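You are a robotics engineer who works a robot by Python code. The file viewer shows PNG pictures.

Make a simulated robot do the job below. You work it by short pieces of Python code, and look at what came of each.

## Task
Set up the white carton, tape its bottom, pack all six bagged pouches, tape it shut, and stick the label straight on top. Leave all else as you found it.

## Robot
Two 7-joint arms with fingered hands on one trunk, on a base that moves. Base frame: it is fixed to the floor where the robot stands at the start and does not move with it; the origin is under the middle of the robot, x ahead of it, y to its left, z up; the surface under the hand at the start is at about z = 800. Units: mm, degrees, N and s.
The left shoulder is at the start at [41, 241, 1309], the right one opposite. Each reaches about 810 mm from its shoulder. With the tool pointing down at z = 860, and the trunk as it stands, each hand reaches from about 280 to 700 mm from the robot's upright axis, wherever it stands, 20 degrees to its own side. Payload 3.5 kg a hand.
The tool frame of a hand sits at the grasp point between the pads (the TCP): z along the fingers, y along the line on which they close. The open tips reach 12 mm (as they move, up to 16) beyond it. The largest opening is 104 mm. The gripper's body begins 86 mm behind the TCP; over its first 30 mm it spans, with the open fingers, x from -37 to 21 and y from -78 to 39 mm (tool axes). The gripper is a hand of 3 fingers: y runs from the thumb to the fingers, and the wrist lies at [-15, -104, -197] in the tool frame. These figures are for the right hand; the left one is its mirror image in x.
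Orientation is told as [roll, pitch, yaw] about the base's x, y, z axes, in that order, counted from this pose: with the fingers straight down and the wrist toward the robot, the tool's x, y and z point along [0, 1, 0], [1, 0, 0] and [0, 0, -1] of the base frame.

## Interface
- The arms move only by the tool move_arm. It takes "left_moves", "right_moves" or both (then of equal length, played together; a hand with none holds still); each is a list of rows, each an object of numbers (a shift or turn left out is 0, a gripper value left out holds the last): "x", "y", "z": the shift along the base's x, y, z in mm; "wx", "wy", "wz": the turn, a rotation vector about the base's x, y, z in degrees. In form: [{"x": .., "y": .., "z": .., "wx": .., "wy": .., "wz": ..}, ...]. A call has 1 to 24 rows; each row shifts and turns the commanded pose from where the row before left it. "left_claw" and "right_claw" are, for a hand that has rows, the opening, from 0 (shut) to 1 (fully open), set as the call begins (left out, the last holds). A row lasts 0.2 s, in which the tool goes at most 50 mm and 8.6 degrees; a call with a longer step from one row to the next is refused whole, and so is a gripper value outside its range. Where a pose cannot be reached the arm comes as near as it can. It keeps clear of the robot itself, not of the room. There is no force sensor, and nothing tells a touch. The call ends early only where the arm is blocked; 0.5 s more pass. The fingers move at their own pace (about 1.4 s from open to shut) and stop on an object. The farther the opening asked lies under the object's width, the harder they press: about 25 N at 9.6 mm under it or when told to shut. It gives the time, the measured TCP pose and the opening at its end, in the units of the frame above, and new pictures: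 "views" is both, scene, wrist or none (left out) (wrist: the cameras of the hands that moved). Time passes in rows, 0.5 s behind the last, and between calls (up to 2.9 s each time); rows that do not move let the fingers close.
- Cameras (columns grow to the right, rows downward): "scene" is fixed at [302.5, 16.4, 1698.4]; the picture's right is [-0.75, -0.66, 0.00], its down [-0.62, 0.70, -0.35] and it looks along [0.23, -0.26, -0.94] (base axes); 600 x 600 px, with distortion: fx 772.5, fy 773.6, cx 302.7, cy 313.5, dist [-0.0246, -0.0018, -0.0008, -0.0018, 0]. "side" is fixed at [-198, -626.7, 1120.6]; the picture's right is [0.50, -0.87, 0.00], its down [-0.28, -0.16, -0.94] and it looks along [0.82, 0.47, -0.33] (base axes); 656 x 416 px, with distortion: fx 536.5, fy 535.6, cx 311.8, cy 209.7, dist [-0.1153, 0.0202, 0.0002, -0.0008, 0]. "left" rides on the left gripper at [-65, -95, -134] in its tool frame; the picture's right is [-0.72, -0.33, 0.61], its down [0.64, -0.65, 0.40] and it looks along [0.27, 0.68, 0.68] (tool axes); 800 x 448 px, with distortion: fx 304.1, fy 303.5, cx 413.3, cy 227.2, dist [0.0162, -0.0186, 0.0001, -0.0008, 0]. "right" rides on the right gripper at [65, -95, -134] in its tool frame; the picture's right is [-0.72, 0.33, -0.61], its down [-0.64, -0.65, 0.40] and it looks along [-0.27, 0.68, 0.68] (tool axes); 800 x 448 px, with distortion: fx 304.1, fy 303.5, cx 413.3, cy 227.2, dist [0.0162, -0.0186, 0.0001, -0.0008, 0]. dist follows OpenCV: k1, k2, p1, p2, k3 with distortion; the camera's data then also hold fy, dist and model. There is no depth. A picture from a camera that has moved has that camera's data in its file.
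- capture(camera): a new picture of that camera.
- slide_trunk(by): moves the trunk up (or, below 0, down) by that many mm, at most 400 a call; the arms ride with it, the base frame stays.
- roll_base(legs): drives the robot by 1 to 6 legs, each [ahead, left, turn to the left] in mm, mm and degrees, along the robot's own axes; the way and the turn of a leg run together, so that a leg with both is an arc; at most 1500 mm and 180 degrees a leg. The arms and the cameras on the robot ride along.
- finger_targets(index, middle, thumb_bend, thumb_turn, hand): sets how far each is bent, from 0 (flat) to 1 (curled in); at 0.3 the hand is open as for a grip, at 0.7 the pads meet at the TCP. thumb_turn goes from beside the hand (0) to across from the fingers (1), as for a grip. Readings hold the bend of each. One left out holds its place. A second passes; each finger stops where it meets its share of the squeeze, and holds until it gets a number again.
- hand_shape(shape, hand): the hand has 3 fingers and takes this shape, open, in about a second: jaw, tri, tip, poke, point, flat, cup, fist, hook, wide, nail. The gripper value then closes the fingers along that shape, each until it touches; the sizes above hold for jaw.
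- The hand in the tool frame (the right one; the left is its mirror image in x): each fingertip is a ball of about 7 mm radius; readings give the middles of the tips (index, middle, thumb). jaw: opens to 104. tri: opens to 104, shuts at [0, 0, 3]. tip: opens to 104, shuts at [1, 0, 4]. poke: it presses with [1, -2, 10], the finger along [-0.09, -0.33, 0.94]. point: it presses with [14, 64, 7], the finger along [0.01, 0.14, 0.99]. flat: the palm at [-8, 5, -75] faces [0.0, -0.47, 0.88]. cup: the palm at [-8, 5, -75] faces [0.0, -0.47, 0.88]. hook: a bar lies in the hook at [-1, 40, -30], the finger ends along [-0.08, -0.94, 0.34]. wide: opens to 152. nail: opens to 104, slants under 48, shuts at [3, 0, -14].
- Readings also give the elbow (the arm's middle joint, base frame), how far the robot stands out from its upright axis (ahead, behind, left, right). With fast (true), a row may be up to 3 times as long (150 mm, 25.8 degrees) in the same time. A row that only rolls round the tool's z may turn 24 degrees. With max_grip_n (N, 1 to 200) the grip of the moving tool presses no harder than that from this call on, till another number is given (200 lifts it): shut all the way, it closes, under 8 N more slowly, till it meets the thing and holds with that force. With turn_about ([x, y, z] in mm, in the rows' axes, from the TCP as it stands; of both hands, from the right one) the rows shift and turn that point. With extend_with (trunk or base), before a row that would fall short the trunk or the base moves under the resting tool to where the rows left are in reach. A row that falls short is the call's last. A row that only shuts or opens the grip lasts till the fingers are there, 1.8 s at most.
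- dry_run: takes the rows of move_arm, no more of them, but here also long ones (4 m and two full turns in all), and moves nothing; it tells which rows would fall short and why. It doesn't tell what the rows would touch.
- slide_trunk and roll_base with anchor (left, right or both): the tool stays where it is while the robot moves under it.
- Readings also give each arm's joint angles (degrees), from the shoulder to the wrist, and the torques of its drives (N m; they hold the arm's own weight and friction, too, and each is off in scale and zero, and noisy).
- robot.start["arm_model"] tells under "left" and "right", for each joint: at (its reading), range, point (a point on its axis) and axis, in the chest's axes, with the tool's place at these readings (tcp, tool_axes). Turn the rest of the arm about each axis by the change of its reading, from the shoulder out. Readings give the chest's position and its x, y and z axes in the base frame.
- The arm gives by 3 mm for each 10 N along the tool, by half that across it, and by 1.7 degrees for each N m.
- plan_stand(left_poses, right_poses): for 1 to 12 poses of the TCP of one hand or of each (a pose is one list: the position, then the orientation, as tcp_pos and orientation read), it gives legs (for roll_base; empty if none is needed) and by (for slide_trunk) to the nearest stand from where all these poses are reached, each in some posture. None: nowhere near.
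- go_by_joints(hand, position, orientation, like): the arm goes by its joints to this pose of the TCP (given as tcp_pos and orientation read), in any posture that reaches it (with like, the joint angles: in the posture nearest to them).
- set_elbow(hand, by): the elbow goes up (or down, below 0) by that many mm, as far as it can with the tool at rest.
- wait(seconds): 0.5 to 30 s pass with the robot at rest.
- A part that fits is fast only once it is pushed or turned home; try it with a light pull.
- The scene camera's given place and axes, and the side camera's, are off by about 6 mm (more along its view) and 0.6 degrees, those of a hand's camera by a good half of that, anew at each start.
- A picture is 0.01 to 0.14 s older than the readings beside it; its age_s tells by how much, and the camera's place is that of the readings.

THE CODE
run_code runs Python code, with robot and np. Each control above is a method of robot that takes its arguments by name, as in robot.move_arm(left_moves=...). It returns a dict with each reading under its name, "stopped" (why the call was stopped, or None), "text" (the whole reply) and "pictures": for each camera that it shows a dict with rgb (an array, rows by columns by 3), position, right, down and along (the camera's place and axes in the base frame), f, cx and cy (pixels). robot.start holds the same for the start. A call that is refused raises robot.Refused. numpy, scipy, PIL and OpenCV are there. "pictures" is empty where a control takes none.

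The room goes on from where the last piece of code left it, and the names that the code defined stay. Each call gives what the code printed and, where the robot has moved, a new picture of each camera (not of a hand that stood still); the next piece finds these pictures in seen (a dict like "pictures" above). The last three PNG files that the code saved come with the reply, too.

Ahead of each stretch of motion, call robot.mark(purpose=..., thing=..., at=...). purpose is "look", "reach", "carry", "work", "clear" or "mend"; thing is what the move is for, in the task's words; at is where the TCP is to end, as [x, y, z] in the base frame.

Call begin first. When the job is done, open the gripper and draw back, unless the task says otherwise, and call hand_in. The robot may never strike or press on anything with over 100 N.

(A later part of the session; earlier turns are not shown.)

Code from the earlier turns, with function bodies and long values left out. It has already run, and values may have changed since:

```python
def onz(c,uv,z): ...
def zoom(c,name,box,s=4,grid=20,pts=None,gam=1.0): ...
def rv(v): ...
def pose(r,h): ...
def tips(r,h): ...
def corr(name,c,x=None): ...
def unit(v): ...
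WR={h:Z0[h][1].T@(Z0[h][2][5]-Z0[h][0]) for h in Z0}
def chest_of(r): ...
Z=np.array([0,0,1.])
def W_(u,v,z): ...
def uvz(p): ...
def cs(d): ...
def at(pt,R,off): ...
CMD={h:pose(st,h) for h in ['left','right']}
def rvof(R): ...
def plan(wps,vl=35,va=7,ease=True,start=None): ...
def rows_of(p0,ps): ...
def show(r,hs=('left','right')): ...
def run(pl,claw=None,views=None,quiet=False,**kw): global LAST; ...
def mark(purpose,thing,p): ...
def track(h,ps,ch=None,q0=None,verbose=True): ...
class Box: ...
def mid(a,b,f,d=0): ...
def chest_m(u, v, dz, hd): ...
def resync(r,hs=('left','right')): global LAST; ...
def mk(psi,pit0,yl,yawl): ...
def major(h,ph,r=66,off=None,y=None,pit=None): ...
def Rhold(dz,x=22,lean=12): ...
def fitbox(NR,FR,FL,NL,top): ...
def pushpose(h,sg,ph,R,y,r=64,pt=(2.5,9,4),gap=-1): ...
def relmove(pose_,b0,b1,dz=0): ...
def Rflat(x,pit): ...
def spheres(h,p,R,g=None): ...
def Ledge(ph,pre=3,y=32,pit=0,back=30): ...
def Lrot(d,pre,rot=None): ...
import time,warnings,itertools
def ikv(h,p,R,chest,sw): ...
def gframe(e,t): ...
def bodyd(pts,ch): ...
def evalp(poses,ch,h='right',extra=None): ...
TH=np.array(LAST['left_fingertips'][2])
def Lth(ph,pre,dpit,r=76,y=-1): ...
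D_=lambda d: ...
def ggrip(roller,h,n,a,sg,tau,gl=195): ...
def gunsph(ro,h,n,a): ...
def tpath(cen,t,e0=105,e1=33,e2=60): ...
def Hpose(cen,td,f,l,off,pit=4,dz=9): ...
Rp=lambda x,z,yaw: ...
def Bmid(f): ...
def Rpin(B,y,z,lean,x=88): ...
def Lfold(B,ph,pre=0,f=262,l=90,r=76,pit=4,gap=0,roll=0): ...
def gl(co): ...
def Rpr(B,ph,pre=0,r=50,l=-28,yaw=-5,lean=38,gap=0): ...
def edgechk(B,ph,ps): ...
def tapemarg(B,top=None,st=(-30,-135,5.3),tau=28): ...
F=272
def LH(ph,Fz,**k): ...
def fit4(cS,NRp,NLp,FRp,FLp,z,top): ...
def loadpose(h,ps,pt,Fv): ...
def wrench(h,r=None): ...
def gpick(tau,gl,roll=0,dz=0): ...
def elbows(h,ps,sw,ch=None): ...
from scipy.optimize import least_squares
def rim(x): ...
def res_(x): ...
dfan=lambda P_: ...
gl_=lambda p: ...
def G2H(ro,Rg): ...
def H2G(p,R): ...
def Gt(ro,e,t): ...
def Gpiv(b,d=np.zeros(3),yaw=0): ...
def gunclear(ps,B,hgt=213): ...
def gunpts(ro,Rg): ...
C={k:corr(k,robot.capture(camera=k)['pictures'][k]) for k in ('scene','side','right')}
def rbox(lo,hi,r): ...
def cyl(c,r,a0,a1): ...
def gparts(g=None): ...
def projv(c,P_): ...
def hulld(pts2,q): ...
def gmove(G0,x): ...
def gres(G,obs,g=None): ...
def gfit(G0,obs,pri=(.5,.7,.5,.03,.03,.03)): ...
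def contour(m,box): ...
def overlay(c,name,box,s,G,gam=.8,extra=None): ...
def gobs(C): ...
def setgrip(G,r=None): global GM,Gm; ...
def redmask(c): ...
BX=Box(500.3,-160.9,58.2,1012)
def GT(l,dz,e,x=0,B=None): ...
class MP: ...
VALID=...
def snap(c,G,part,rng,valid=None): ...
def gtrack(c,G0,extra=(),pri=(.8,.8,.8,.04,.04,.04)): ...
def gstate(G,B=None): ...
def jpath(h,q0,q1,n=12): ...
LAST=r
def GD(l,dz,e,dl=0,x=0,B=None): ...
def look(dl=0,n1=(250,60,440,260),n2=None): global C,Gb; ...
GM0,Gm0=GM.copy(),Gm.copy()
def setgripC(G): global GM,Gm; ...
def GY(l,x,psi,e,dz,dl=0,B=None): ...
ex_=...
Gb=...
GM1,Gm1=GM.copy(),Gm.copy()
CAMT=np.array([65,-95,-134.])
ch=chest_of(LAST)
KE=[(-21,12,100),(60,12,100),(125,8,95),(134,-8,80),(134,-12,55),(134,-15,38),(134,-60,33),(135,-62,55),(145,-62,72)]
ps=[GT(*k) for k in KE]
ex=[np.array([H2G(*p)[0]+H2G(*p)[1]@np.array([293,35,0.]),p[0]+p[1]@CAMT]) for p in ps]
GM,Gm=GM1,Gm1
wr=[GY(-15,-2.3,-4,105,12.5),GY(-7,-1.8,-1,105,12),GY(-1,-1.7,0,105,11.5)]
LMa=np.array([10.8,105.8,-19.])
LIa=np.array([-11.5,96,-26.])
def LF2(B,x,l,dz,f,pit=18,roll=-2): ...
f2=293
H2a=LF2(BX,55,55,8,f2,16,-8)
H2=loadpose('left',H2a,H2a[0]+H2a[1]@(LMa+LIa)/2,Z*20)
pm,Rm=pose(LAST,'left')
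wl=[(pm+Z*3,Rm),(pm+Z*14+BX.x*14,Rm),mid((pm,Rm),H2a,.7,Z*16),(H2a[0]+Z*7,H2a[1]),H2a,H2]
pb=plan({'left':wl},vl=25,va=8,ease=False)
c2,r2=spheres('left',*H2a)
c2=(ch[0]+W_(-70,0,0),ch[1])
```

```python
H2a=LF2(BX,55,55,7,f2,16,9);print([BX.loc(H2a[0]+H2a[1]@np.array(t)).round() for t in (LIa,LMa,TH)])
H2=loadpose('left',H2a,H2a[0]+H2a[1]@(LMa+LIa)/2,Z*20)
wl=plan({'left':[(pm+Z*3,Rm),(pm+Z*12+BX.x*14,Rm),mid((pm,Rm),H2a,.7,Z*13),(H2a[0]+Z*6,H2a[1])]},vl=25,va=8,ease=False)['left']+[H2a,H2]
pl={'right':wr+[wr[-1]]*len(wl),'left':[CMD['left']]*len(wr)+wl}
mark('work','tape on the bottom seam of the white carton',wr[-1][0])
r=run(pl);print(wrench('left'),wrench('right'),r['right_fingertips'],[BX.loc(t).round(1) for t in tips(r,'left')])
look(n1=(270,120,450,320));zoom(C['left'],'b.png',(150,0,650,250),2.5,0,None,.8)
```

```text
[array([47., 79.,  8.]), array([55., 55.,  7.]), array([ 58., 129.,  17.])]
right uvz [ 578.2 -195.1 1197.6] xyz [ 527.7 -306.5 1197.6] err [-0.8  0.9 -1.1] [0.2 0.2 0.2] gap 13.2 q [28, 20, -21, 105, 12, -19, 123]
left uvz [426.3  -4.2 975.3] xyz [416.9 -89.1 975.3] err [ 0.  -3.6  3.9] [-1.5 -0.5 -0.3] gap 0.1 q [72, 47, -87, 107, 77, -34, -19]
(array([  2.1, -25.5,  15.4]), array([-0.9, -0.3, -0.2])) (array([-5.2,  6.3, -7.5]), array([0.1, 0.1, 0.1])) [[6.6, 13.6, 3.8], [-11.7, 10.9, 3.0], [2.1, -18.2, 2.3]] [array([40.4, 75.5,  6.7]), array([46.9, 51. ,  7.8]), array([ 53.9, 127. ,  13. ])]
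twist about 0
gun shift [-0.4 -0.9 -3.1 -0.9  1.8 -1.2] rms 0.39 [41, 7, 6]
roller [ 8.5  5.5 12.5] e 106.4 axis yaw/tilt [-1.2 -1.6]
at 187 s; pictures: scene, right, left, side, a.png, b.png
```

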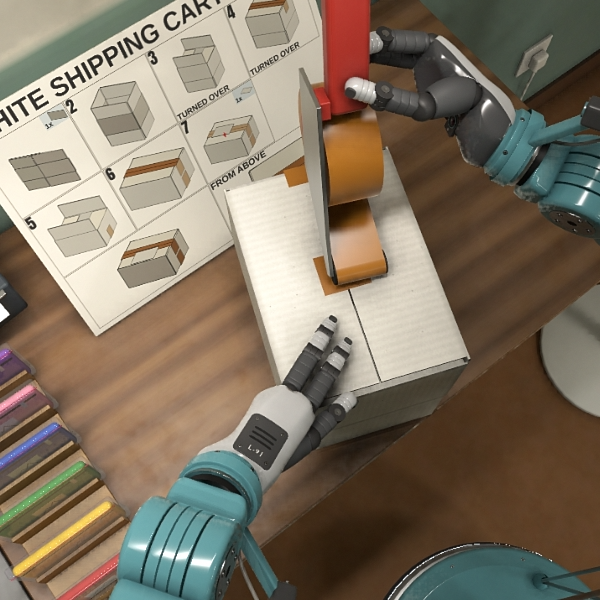

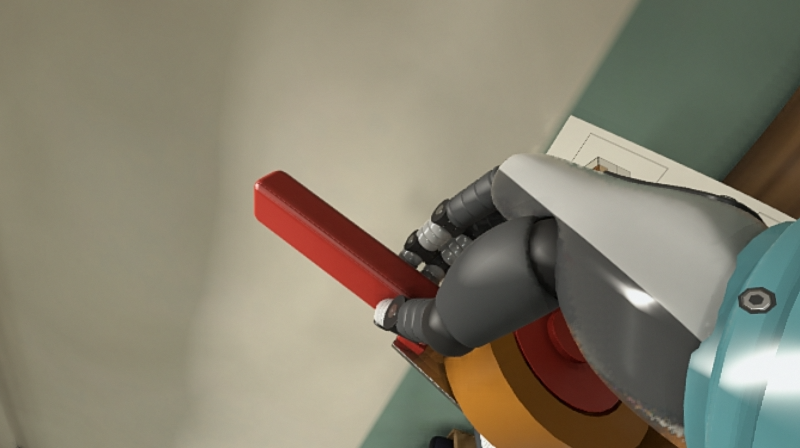

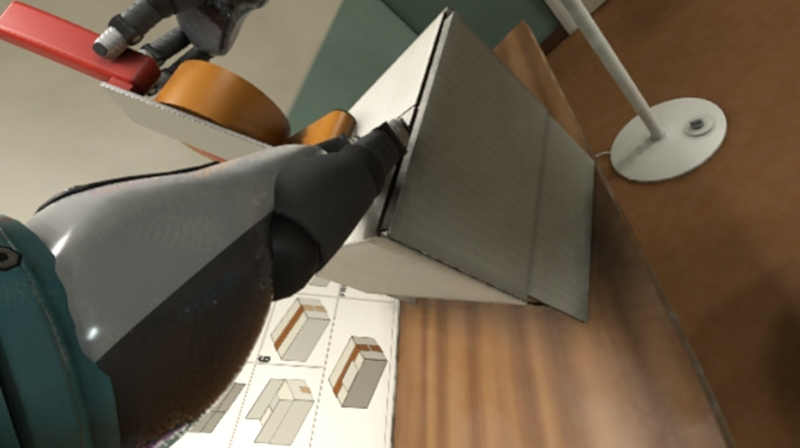

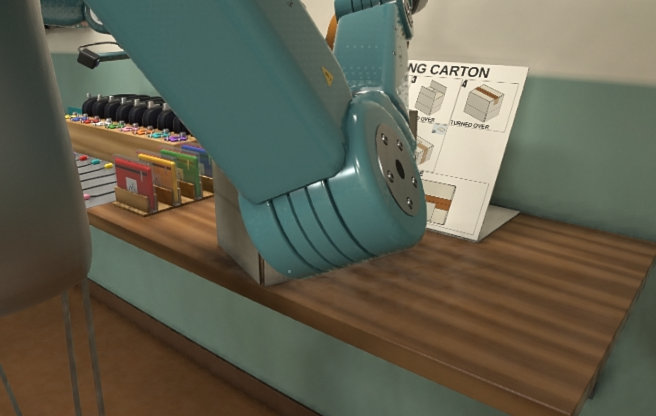

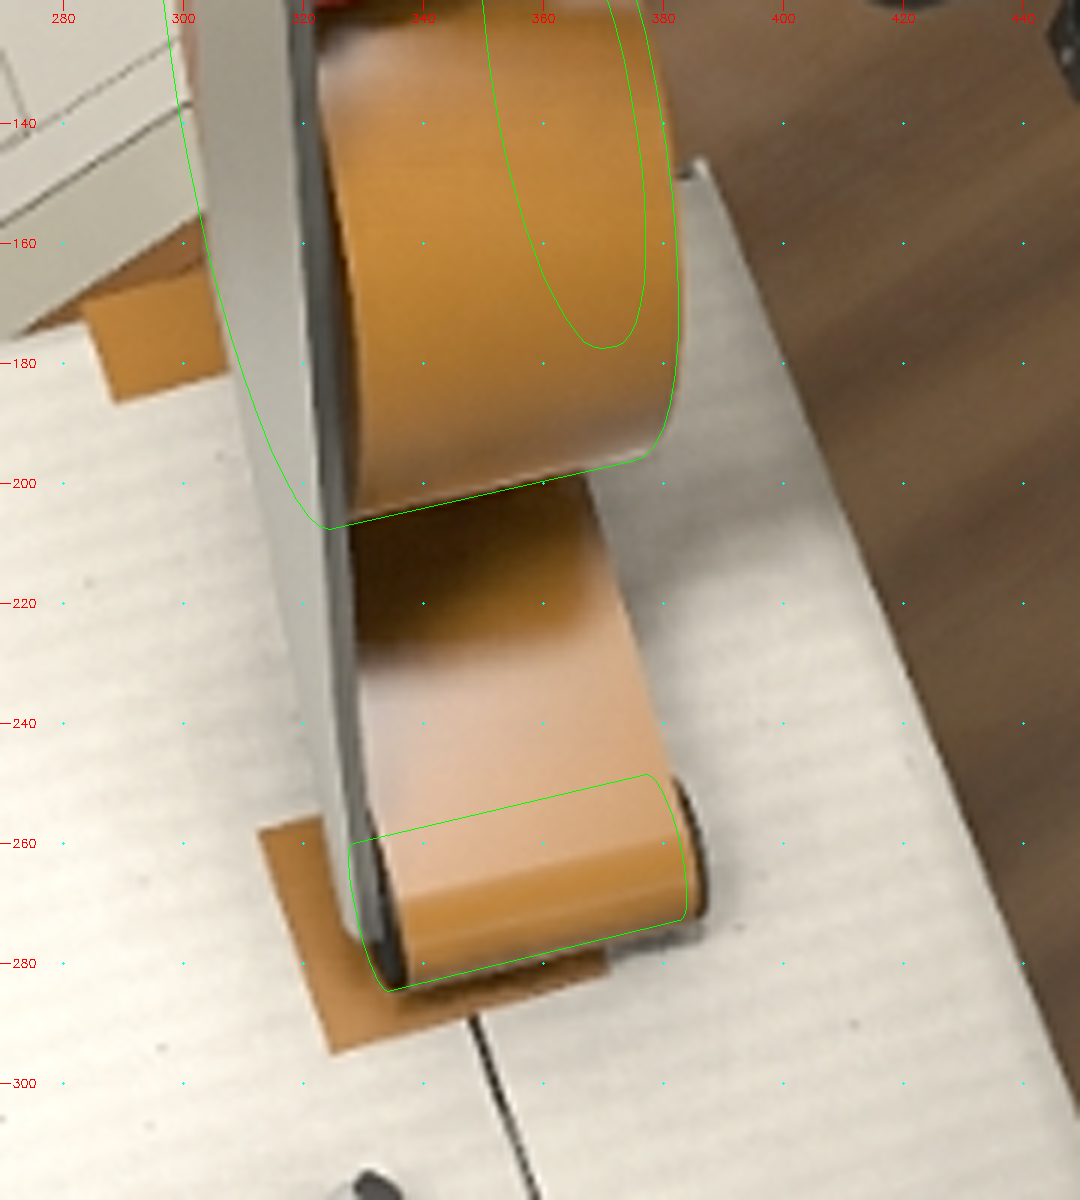

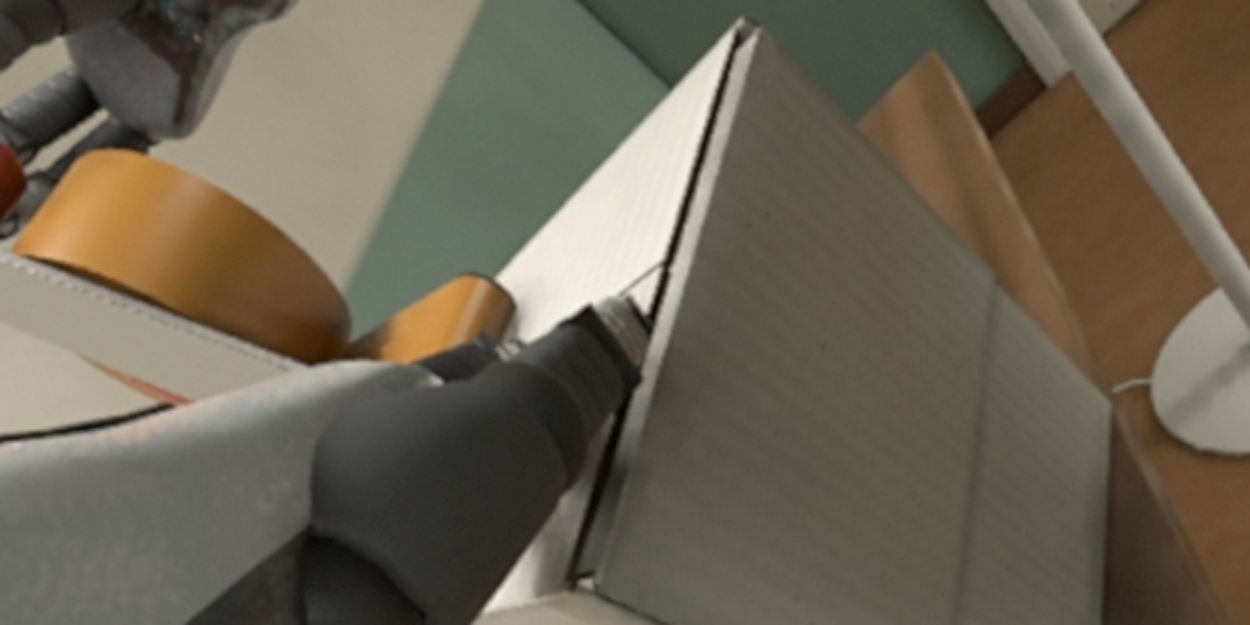

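```python
P31=C
zoom(C['scene'],'a.png',(210,130,490,460),3.6,20,None,1.2)
s1,s2=onz(C['scene'],(348.3,289),1013),onz(C['scene'],(380.5,381.5),1013);print(BX.loc(s1),BX.loc(s2))
print([BX.loc(onz(C['scene'],p,1011)).round(1) for p in [(469.5,358),(386.5,145.5),(224,189)]],[BX.loc(onz(C['scene'],p,1013)).round(1) for p in [(312.5,258),(325,295),(371,281.5),(289,186.8),(283,170.5)]])
Gb=gtrack(C['right'],Gb,extra=[(C['scene'],'roller',[(387.5,263),(385,253),(386.5,272),(360,278.5),(336,285),(331.5,277)]),(C['scene'],'roll',[(329,206),(352,200.5),(376,195.5),(382,175),(382,150)])],pri=(.5,.5,.5,.02,.02,.01));gstate(Gb)
def twist(G,r=None):
    p,R=pose(r or LAST,'right');Rg=R@GM0.T;x=Rg.T@rvof(G[1]@Rg.T);return x.round(1)
print(twist(Gb))
```

```text
[19.8 21.4  1. ] [ 19.3 117.6   1. ]
[array([-68.8, 119.4,  -1. ]), array([ -68.3, -121.9,   -1. ]), array([ 107.2, -119.3,   -1. ])] [array([ 43.5, -19.7,   1. ]), array([43.2, 21. ,  1. ]), array([-3.8, 20.1,  1. ]), array([  43.4, -102.2,    1. ]), array([  44. , -122.1,    1. ])]
gun shift [ 0.7  0.3 -0.3  0.  -0.7 -0.4] rms 0.51 [41, 7, 5, 6, 5]
roller [ 6.3  6.1 13.6] e 106.8 axis yaw/tilt [-1.  -0.9]
[ 3.8  1.1 -9.1]
at 187 s; pictures: a.png
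```

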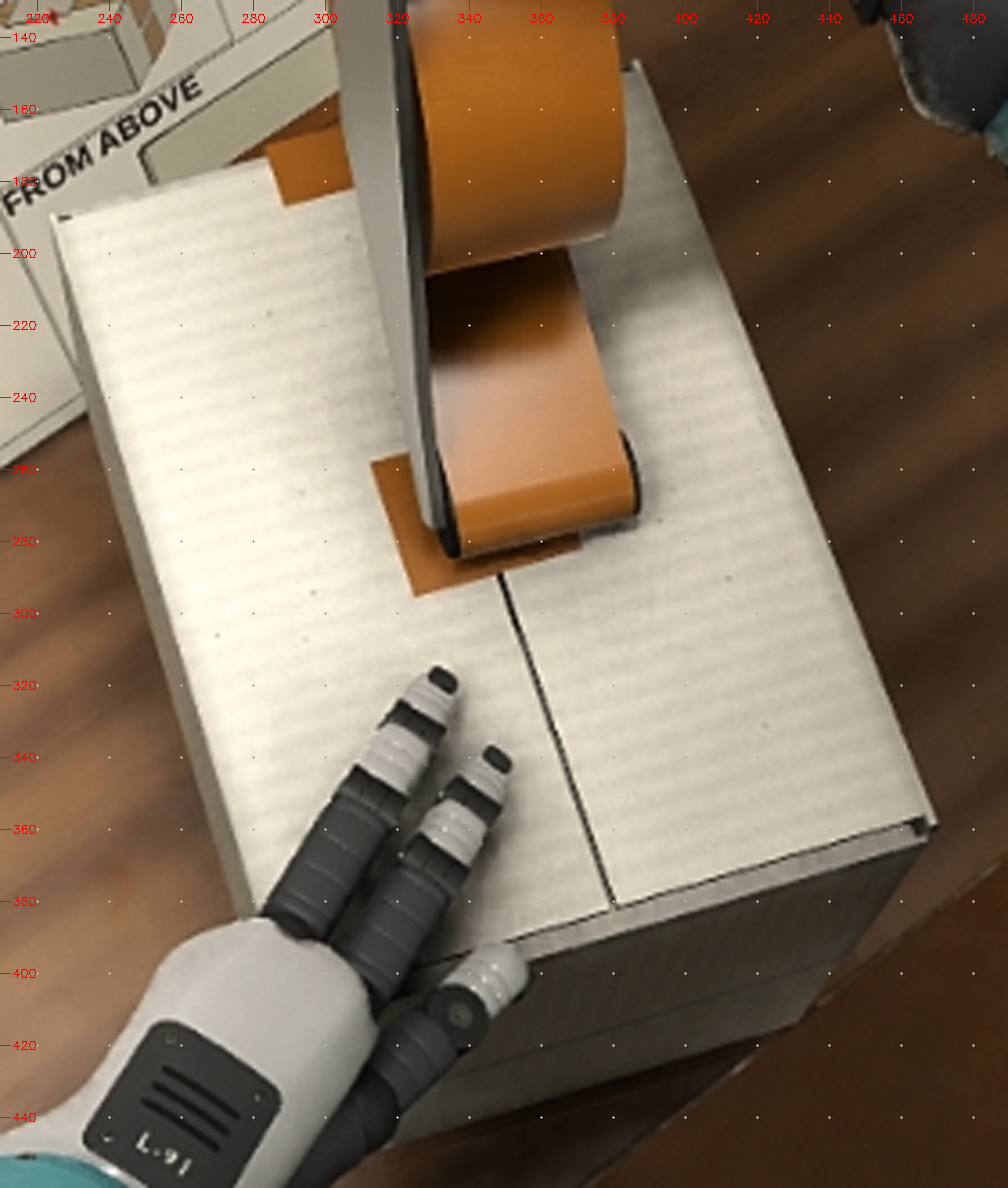

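```python
cc=uvz(BX.P(19.5,-.4,0));BX=Box(cc[0],cc[1],58.25,1012);gstate(Gb);setgripC(Gb)
H2a=LF2(BX,56,55,7,f2,18,9);H2=loadpose('left',H2a,H2a[0]+H2a[1]@(LMa+LIa)/2,Z*22);H2=(H2[0]+BX.x*3,H2[1])
pm,Rm=pose(LAST,'left')
wl=[(pm+Z*5,Rm),mid((pm,Rm),H2a,.5,Z*11),(H2a[0]+Z*7,H2a[1]),H2a,H2]
K4=[(4,-13,6,106,13.5,0),(0,-12.3,14,106,13.5,0),(-8,-9.8,21,105,13,-1),(-18,-6.1,21,105,13,-2),(-26,-3.6,14,104,12.5,-4),(-33,-2.2,7,103,12,-6),(-42,-1.2,3,103,12,-7),(-55,-.6,1,103,12,-7),(-68,-.3,0,103,12,-7),(-81,0,0,103,12,-7),(-92,0,0,103,12,-7)]
wr=[GY(*k) for k in K4];track('right',wr);gunclear(wr,BX)
pl={'right':[CMD['right']]*len(wl)+wr,'left':wl+[H2]*len(wr)}
mark('mend','tape on the bottom seam of the white carton',wr[-1][0])
r=run(pl);print(wrench('left'),wrench('right'),r['right_fingertips'],[BX.loc(t).round(1) for t in tips(r,'left')])
def look(n1=(250,60,440,260),n2=None):
    global C,Gb
    C={k:corr(k,robot.capture(camera=k)['pictures'][k]) for k in ('scene','side','right','left')}
    p,R=pose(LAST,'right');Rg=R@GM0.T;G0_=(p-Rg@Gm0,Rg);hc=contour(redmask(C['right']),(120,100,372,340))
    d0=min(range(-30,31,3),key=lambda d:np.abs(gres(gmove(G0_,np.array([0,0,0,0,0,d*1.])),[(C['right'],'handle',hc)])).mean())
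    Gb=gtrack(C['right'],gmove(G0_,np.array([0,0,0,0,0,d0*1.])),pri=(.3,.5,.5,.04,.02,.01));gstate(Gb);print('twist',twist(Gb))
    if n1: overlay(C['scene'],'a.png',n1,min(6,1100/(n1[2]-n1[0]),1200/(n1[3]-n1[1])),Gb)
    if n2: overlay(C['side'],'b.png',n2,min(6,1200/(n2[2]-n2[0])),Gb)
look(n1=(240,90,420,320))
```

```text
roller [-13.2   6.5  13.6] e 106.8 axis yaw/tilt [-1.1 -0.9]
right [(40, 44, 9), (55, 52, 27), (75, 48, 24), (75, 43, 5), (60, 50, 17), (45, 41, 23), (40, 47, 25), (40, 47, 41), (45, 49, 4), (50, 51, 11), (55, 52, 5)] [ 53.  30. -48.  74.  69.  12.  80.]
gun box/board [(1, 184), (1, 179), (-1, 172), (-3, 162), (-6, 154), (-8, 149), (-9, 141), (-9, 131), (-9, 121), (-9, 110), (-9, 102)]
right uvz [ 667.7 -208.6 1205.8] xyz [ 612.7 -337.5 1205.8] err [0.9 0.8 2.4] [0.9 0.5 0. ] gap 12.9 q [48, 24, -36, 74, 30, 5, 110]
left uvz [432.3  19.4 978.4] xyz [427.5 -67.2 978.4] err [-1.3 -2.7  4.1] [-2.4 -1.1 -1. ] gap 0.1 q [73, 49, -86, 105, 83, -36, -26]
(array([ -6. , -19.7,  14.8]), array([-1.4, -0.7, -0.6])) (array([ 2.7,  0.4, 13.9]), array([0.5, 0.3, 0. ])) [[7.2, 12.4, 3.5], [-11.7, 10.9, 3.0], [0.7, -18.8, 3.1]] [array([46.2, 79.2,  2.5]), array([54.3, 54.9,  3.1]), array([ 57.6, 129.8,  14.6])]
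gun shift [ 0.5 -2.  -0.2 -0.8  1.   0. ] rms 0.33 [43, 3]
roller [   4.8 -103.7    8.5] e 99.4 axis yaw/tilt [-4.8 -0.1]
twist [ -0.9   0.9 -12. ]
at 191 s; pictures: scene, right, left, side, a.png
```

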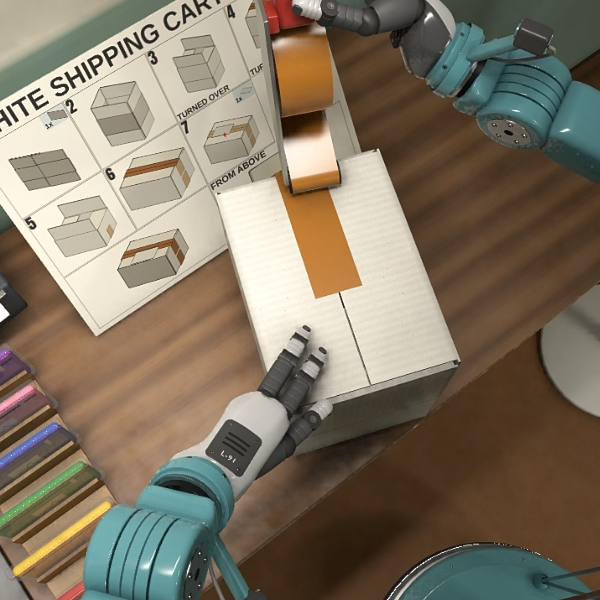

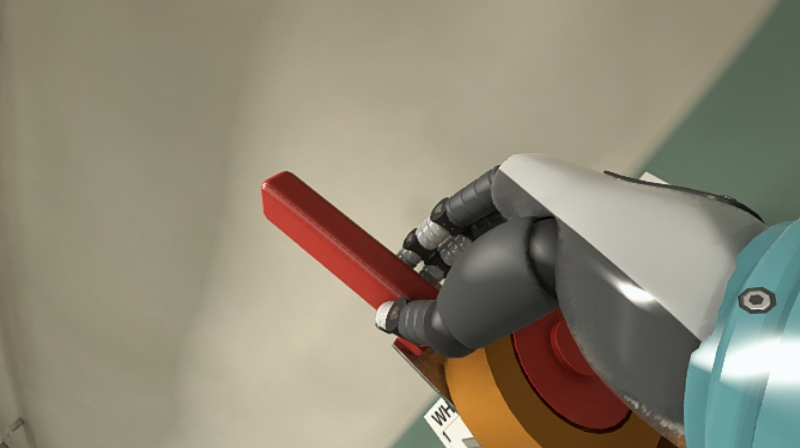

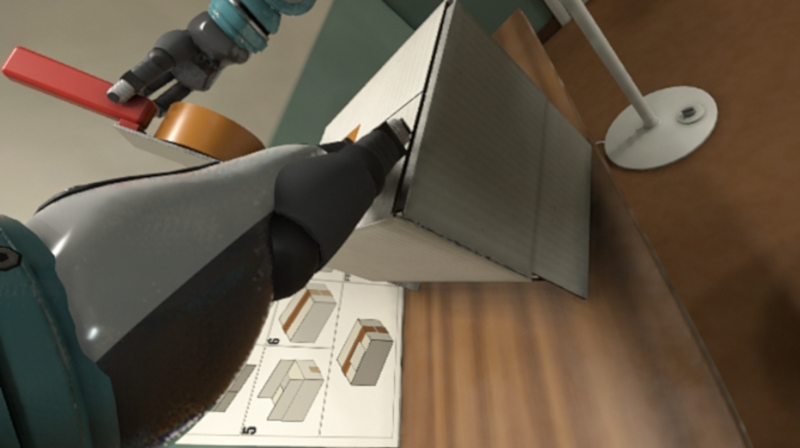

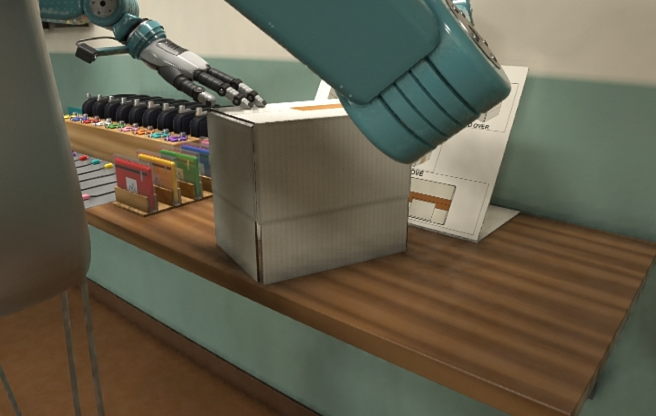

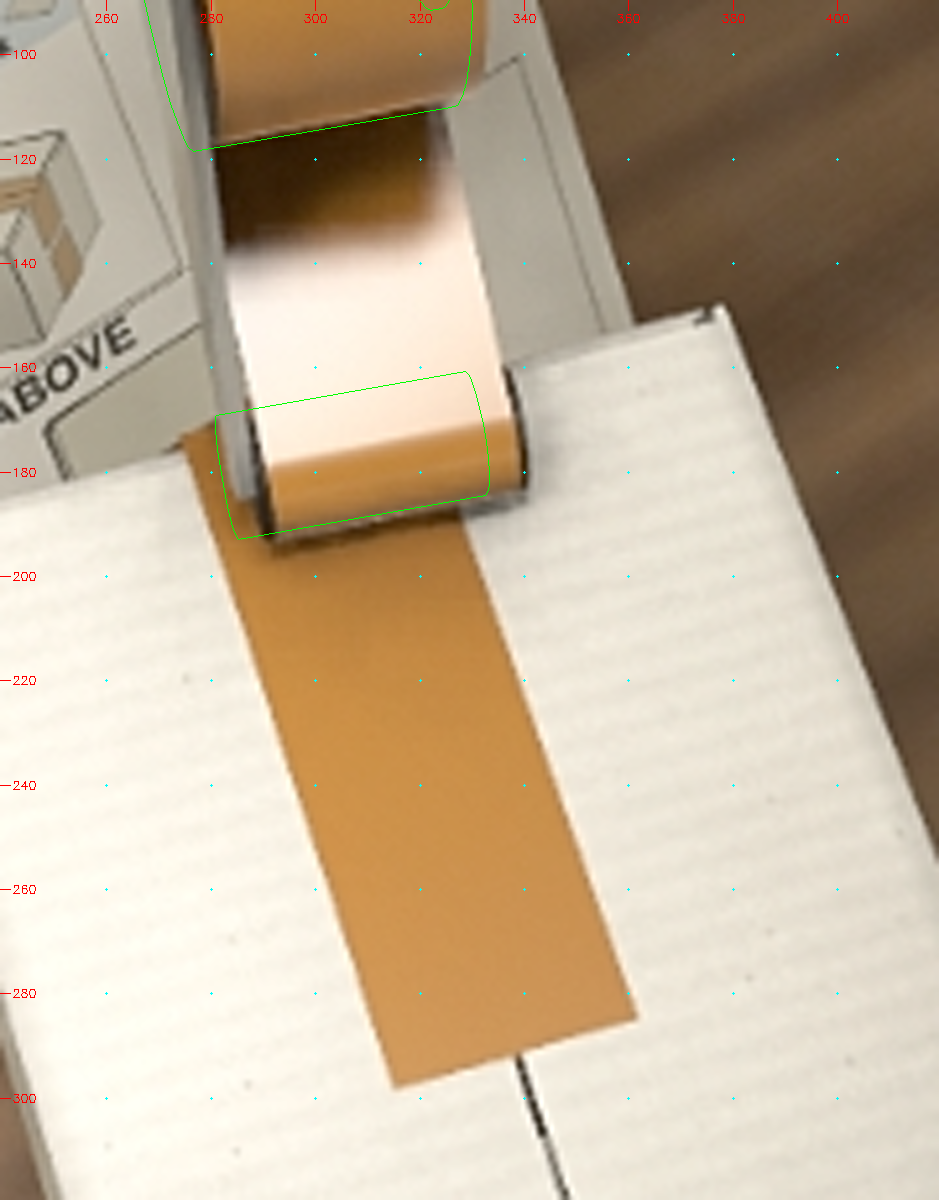

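```python
P32=C
t1,t2,t3=[onz(C['scene'],p,1013) for p in [(315.2,298.2),(361.8,284.5),(274,173.5)]];s2=onz(C['scene'],(370.3,384.5),1013);print([BX.loc(p).round(1) for p in (t1,t2,t3,s2)])
cen=(t1+t2)/2;yy=unit((t1-t3+s2-cen)*[1,1,0]);cc=uvz(cen-yy*20.4);BX=Box(cc[0],cc[1],np.degrees(np.arctan2(yy[1],yy[0]))-90,1012);print(cc,BX.yaw,[BX.loc(t).round(1) for t in tips(LAST,'left')])
Gb=gtrack(C['right'],Gb,extra=[(C['scene'],'roller',[(340.5,175),(338,164),(340,183),(315,188),(292,193),(288,186)]),(C['scene'],'roll',[(282,116.5),(305,112),(328,107.5),(333,90),(332.5,60)])],pri=(.3,.5,.5,.02,.02,.01));gstate(Gb);print(twist(Gb));overlay(C['scene'],'b.png',(240,0,420,220),5,Gb)
setgripC(Gb);x0,l0,z0=BX.loc(Gb[0]);e0=np.degrees(np.arctan2(Gb[1][2,0],Gb[1][:,0]@BX.y));ps0=np.degrees(-(Gb[1][:,2]@BX.y))
K5=[(l,np.interp(l,[l0,-20,200],[x0,-4,-4]),np.interp(l,[l0,-70,-20,0],[ps0,-4,-3,0]),np.interp(l,[l0,-60],[e0,103]),z0,np.interp(l,[l0,-60],[0,-2])) for l in (-90,-75,-55,-35,-15,5,22,36,48,60)]
wr=[GY(*k) for k in K5];track('right',wr);r=robot.dry_run(right_moves=rows_of(CMD['right'],wr));print(r['text'])
```

```text
[array([33.7, 21.9,  1. ]), array([-13.7,  21. ,   1. ]), array([  34.2, -120.9,    1. ]), array([  9.8, 118.1,   1. ])]
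[ 510.  -132.9 1013. ] 58.398367675280355 [array([36.3, 78. ,  2.5]), array([44.4, 53.7,  3.1]), array([ 47.8, 128.6,  14.6])]
gun shift [ 1.8  0.4  0.1  1.  -1.8 -0.6] rms 0.53 [43, 4, 6, 5]
roller [ -12.  -102.9   11. ] e 100.2 axis yaw/tilt [-3.6  1.5]
[  0.3  -0.7 -12.6]
right [(40, 46, 4), (40, 46, 24), (35, 44, 6), (30, 41, 7), (25, 38, 13), (25, 38, 3), (20, 35, 3), (15, 32, 3), (10, 28, 4), (10, 28, 4)] [ 19.   5. -14. 109.  49. -17.  65.]
every row is in reach
right fingertips at the last pose, as now bent (base frame): [[497.0, -256.0, 1208.0], [498.0, -251.0, 1191.0], [470.0, -240.0, 1201.0]]
at 191 s; pictures: scene, side, b.png
```

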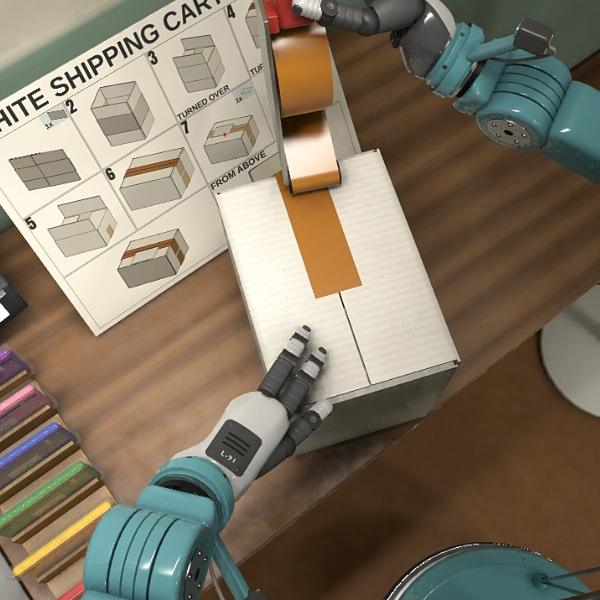

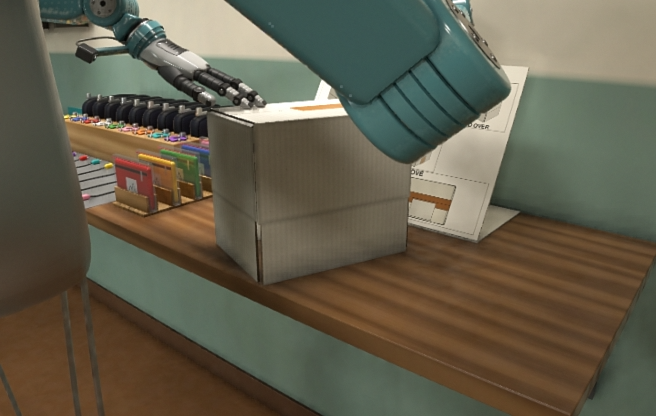

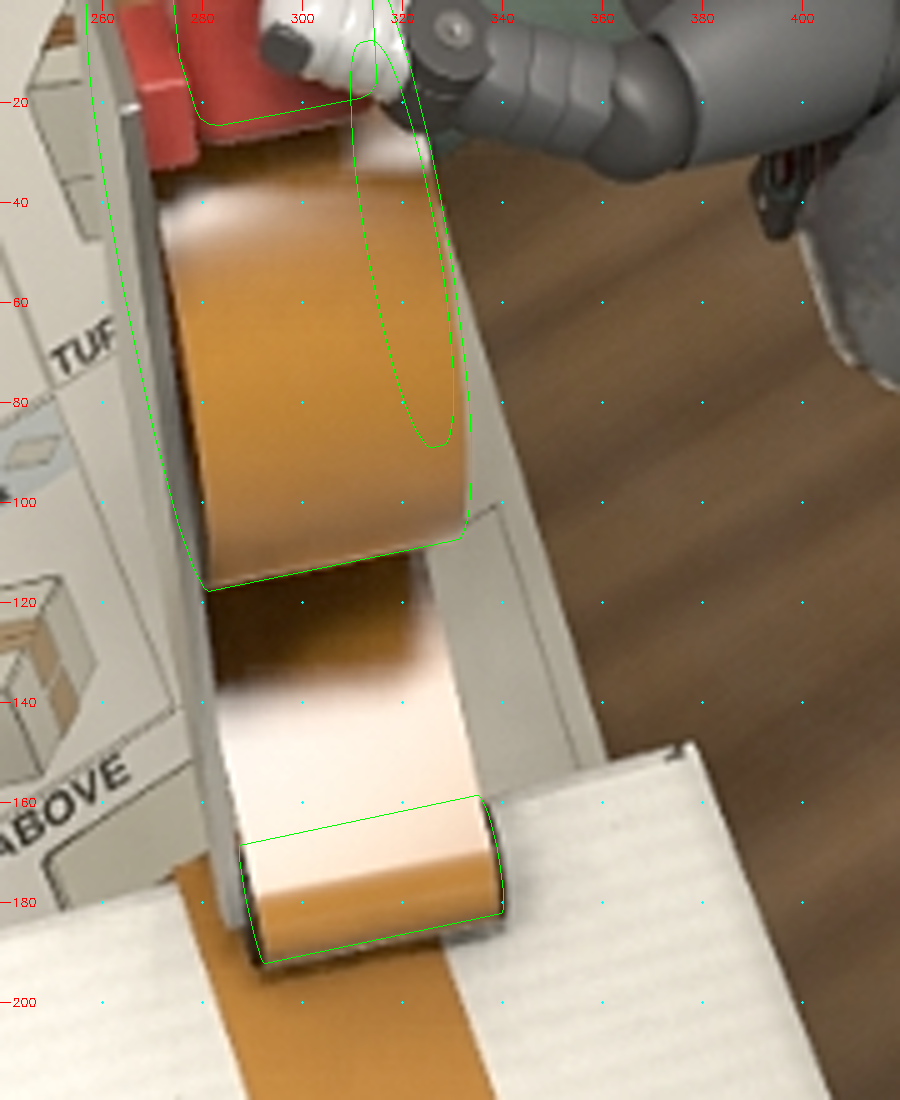

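```python
mark('work','tape on the bottom seam of the white carton',wr[7][0])
r=run({'right':wr[:8]});print(wrench('left'),wrench('right'),[BX.loc(t).round(1) for t in tips(r,'left')])
look(n1=(260,170,440,400))
```

```text
right uvz [ 549.1 -156.6 1202. ] xyz [ 506.9 -262.9 1202. ] err [1.2 0.8 2.4] [ 0.4  0.7 -0.1] gap 13.3 q [26, 16, -23, 104, 24, -10, 101]
(array([ -4.7, -16.9,  14.3]), array([-1.2, -0.6, -0.4])) (array([ 4.9, -0. , 13.8]), array([ 0.2,  0.4, -0.1])) [array([37.2, 77.6,  2.4]), array([45.1, 53.3,  2.5]), array([ 48.1, 128.1,  14.2])]
gun shift [ 0.9 -2.3 -0.5 -3.9  1.2 -0.5] rms 0.35 [41]
roller [ 4.6 29.3  6.9] e 100.7 axis yaw/tilt [-4.6 -0.7]
twist [ -4.    0.8 -12.5]
at 193 s; pictures: scene, right, side, a.png
```

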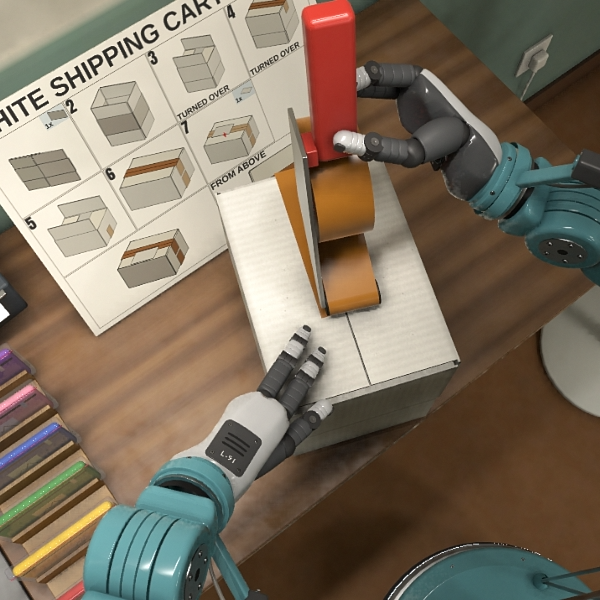

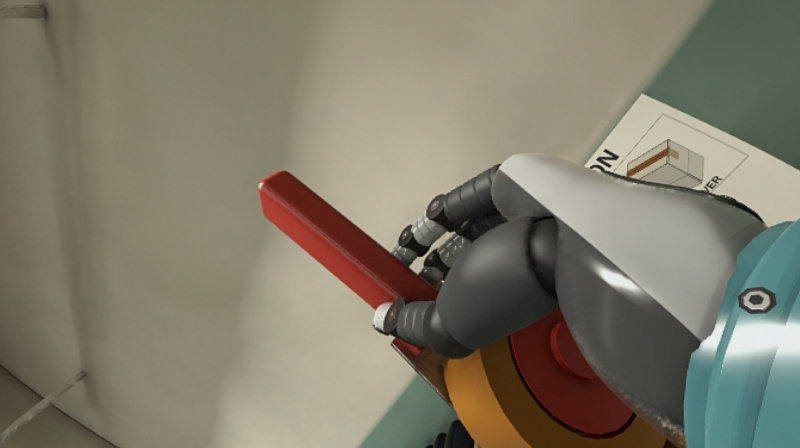

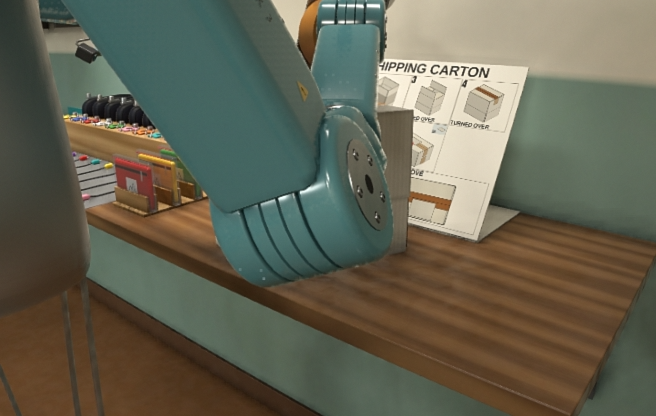

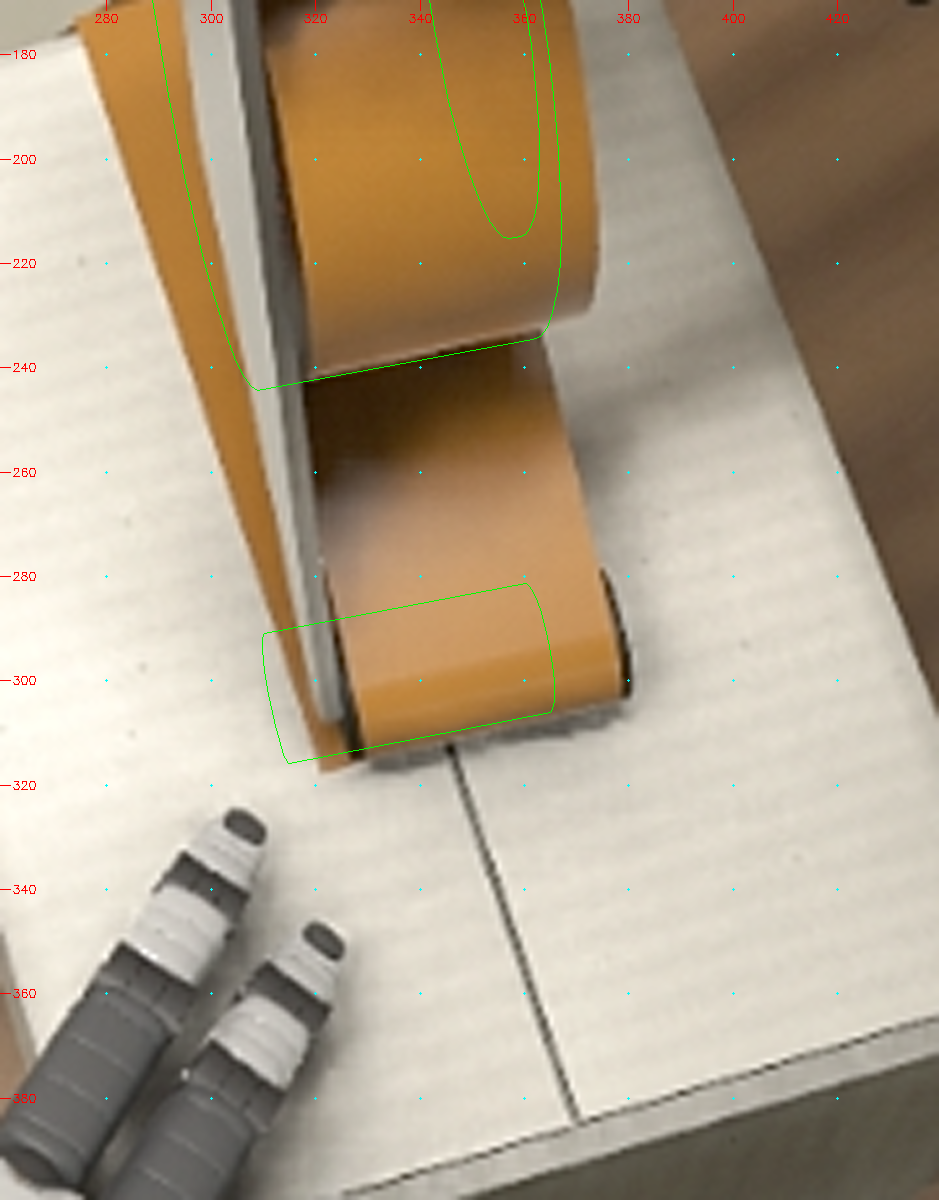

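```python
VALID['roll']=MP([(436,364),(470,360),(556,318),(575,358),(625,412),(640,445),(436,445)]);VALID['rim']=MP([(488,350),(556,318),(575,358),(625,412),(636,428),(636,445),(500,445)]);VALID['hub']=MP([(508,340),(556,318),(575,358),(622,410),(622,440),(520,440)])
_gp=gparts
def gparts(g=None):
    d=_gp(g);d['rim']=cyl((104,60),54,25,25.01);return d
def gtrack(c,G0,extra=(),pri=(.8,.8,.8,.04,.04,.04),rngs=(22,10,4)):
    G=G0;hc=contour(redmask(c),(120,100,372,340))
    for rng in rngs:
        ob=[(c,'handle',hc)]+[(c,p,q) for p in ('roll','hub')+(('rim',) if rng<12 else ()) for q in [snap(c,G,p,rng)] if len(q)>2]+list(extra)
        s=least_squares(lambda x:gres(gmove(G0,x),ob)+list(x*np.array(pri)),np.zeros(6),loss='soft_l1',f_scale=.5);G=gmove(G0,s.x)
    print('gun shift',s.x.round(1),'rms',np.sqrt(np.mean(s.fun**2)).round(2),[len(o[2]) for o in ob]);return G
Rc0,Lc0=CMD['right'],CMD['left'];Rm0,Lm0=pose(LAST,'right'),pose(LAST,'left')
mark('work','tape on the bottom seam of the white carton',Rm0[0])
r=robot.roll_base(legs=[[-60,0,0]],anchor='both');LAST=r;print(r['stopped'],r['robot x, y, heading']);show(r)
CMD['right'],CMD['left']=Rm0,Lm0;show(r);print([BX.loc(t).round(1) for t in tips(r,'left')])
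look(n1=(260,170,440,400));overlay(C['right'],'c.png',(180,160,700,448),2.4,Gb)
```

```text
None [-113.9, -120.3, -6.2]
left uvz [434.1  20.3 978.9] xyz [429.4 -66.6 978.9] err [ 0.6 -2.1  4.6] [-1.8 -1.1 -0.7] gap 96.2 q [74, 41, -83, 89, 94, -40, -40]
right uvz [ 548.3 -156.4 1200.5] xyz [ 506.1 -262.6 1200.5] err [0.4 1.1 0.9] [0.7 0.4 0. ] gap 13.4 q [38, 17, -29, 87, 29, -2, 102]
left uvz [434.1  20.3 978.9] xyz [429.4 -66.6 978.9] err [1.7 0.2 0.6] [ 0.2 -0.1  0. ] gap 96.2 q [74, 41, -83, 89, 94, -40, -40]
right uvz [ 548.3 -156.4 1200.5] xyz [ 506.1 -262.6 1200.5] err [-0.8  0.3 -1.5] [ 0.3 -0.3  0.1] gap 13.4 q [38, 17, -29, 87, 29, -2, 102]
[array([37.9, 76.4,  2.4]), array([44.4, 52.9,  2.9]), array([ 49. , 126.7,  14.6])]
gun shift [ 1.1 -0.3 -1.5 -1.  -0.  -1.4] rms 0.37 [41, 17, 26, 10]
roller [ 0.5 40.4 10.4] e 104.6 axis yaw/tilt [-1.4 -0.3]
twist [ -1.   -0.2 -16.4]
at 196 s; pictures: scene, left, side, a.png, c.png
```

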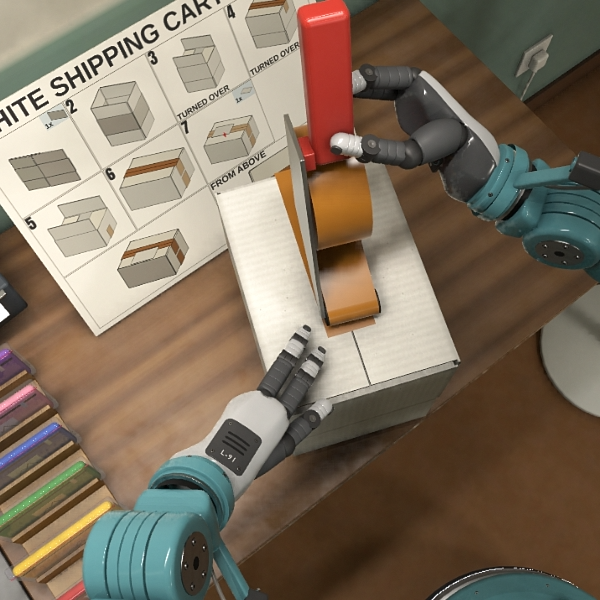

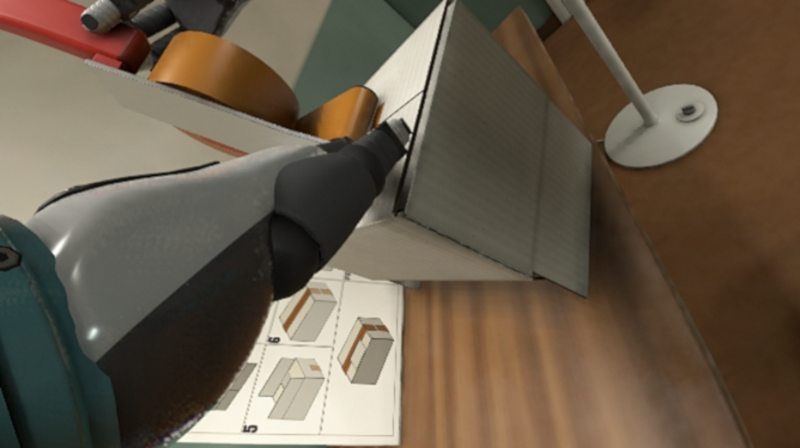

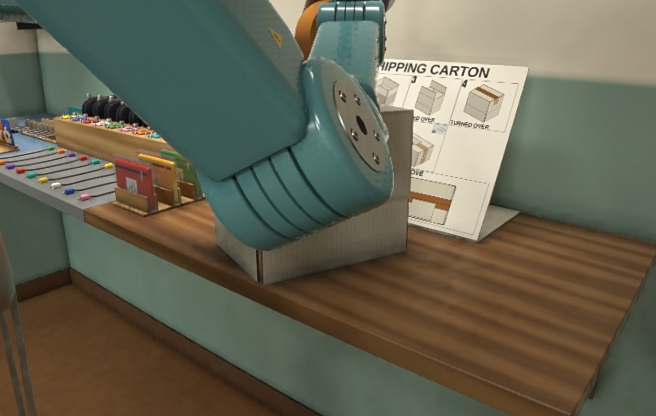

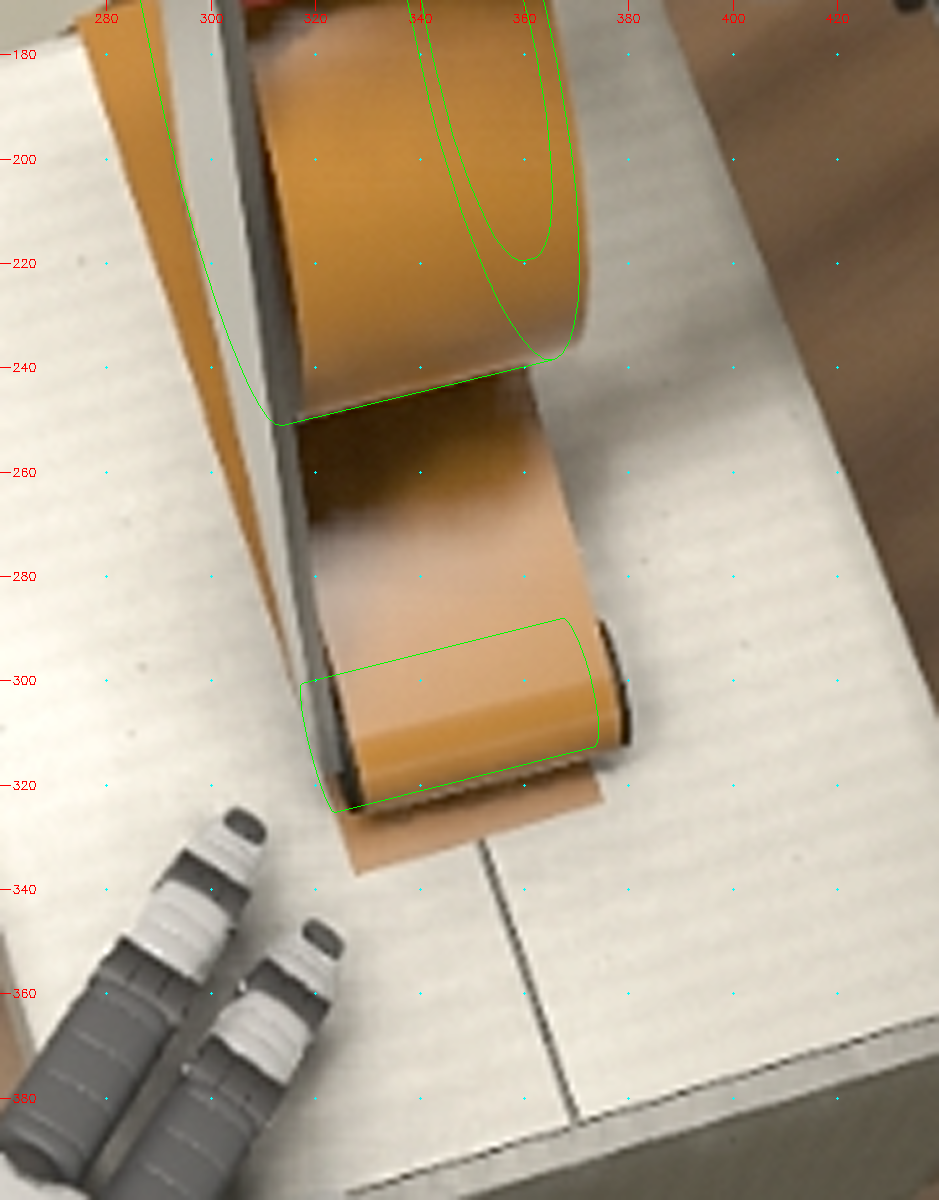

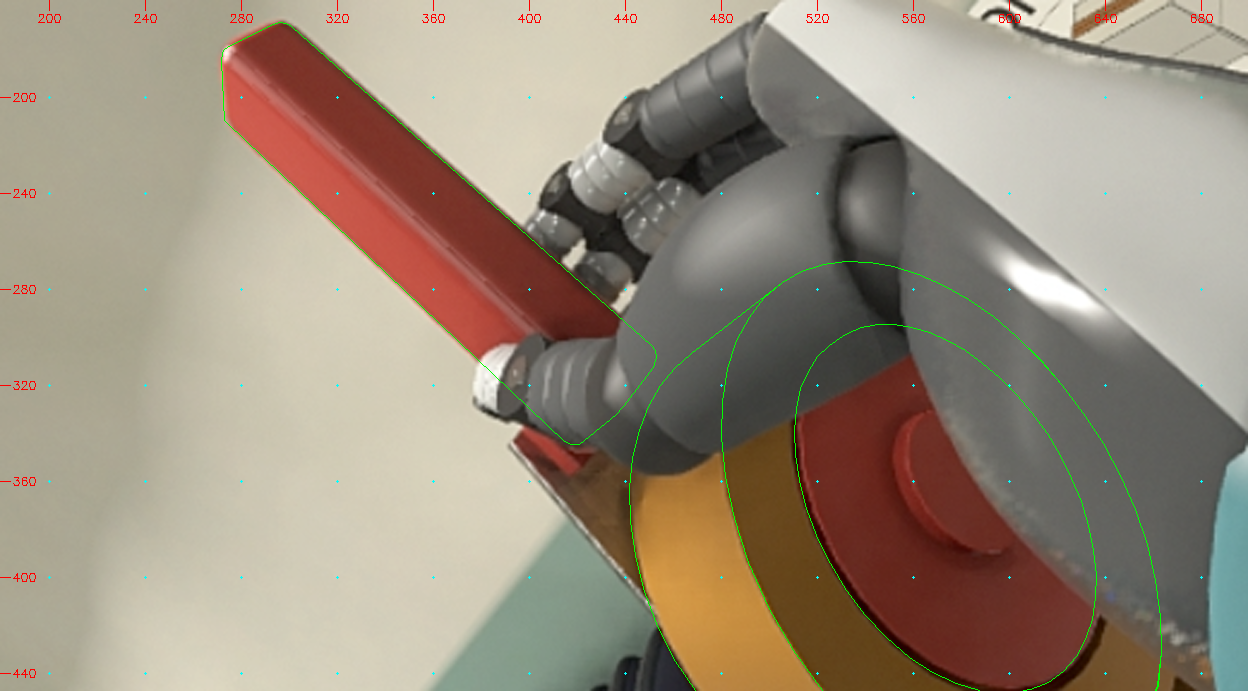

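```python
print(LAST['left_joint torques'],LAST['right_joint torques'])
r=robot.dry_run(left_moves=[{'z':0}],right_moves=[{'z':0}]);print(r['text']);print(tips(LAST,'left'),tips(LAST,'right'))
for h,c_ in (('left',Lc0),('right',Rc0)): print([ (c_[0]+c_[1]@np.array(t)).round(1) for t in LAST[h+'_fingertips']])
```

```text
[5.25, 2.42, -0.74, -2.45, -1.86, -2.76, -0.23] [10.34, 0.87, 1.9, 3.47, -0.68, 0.62, -0.54]
every row is in reach
left fingertips at the last pose, as now bent (base frame): [[429.0, -161.0, 1014.0], [453.0, -167.0, 1014.0], [391.0, -125.0, 1026.0]]
right fingertips at the last pose, as now bent (base frame): [[521.0, -270.0, 1208.0], [521.0, -263.0, 1192.0], [492.0, -252.0, 1199.0]]
[[ 428.  -159.6 1014.4]
 [ 451.4 -166.5 1014.9]
 [ 390.9 -123.9 1026.6]] [[ 520.3 -268.1 1208.1]
 [ 519.4 -262.4 1191.7]
 [ 491.5 -250.6 1200. ]]
[array([ 429.2, -158.6, 1006.8]), array([ 452.7, -165.2, 1006.6]), array([ 392. , -123.7, 1020.8])]
[array([ 519.8, -269.1, 1207.3]), array([ 519. , -263.6, 1190.9]), array([ 491.1, -251.7, 1198.8])]
at 196 s; pictures: scene, side
```

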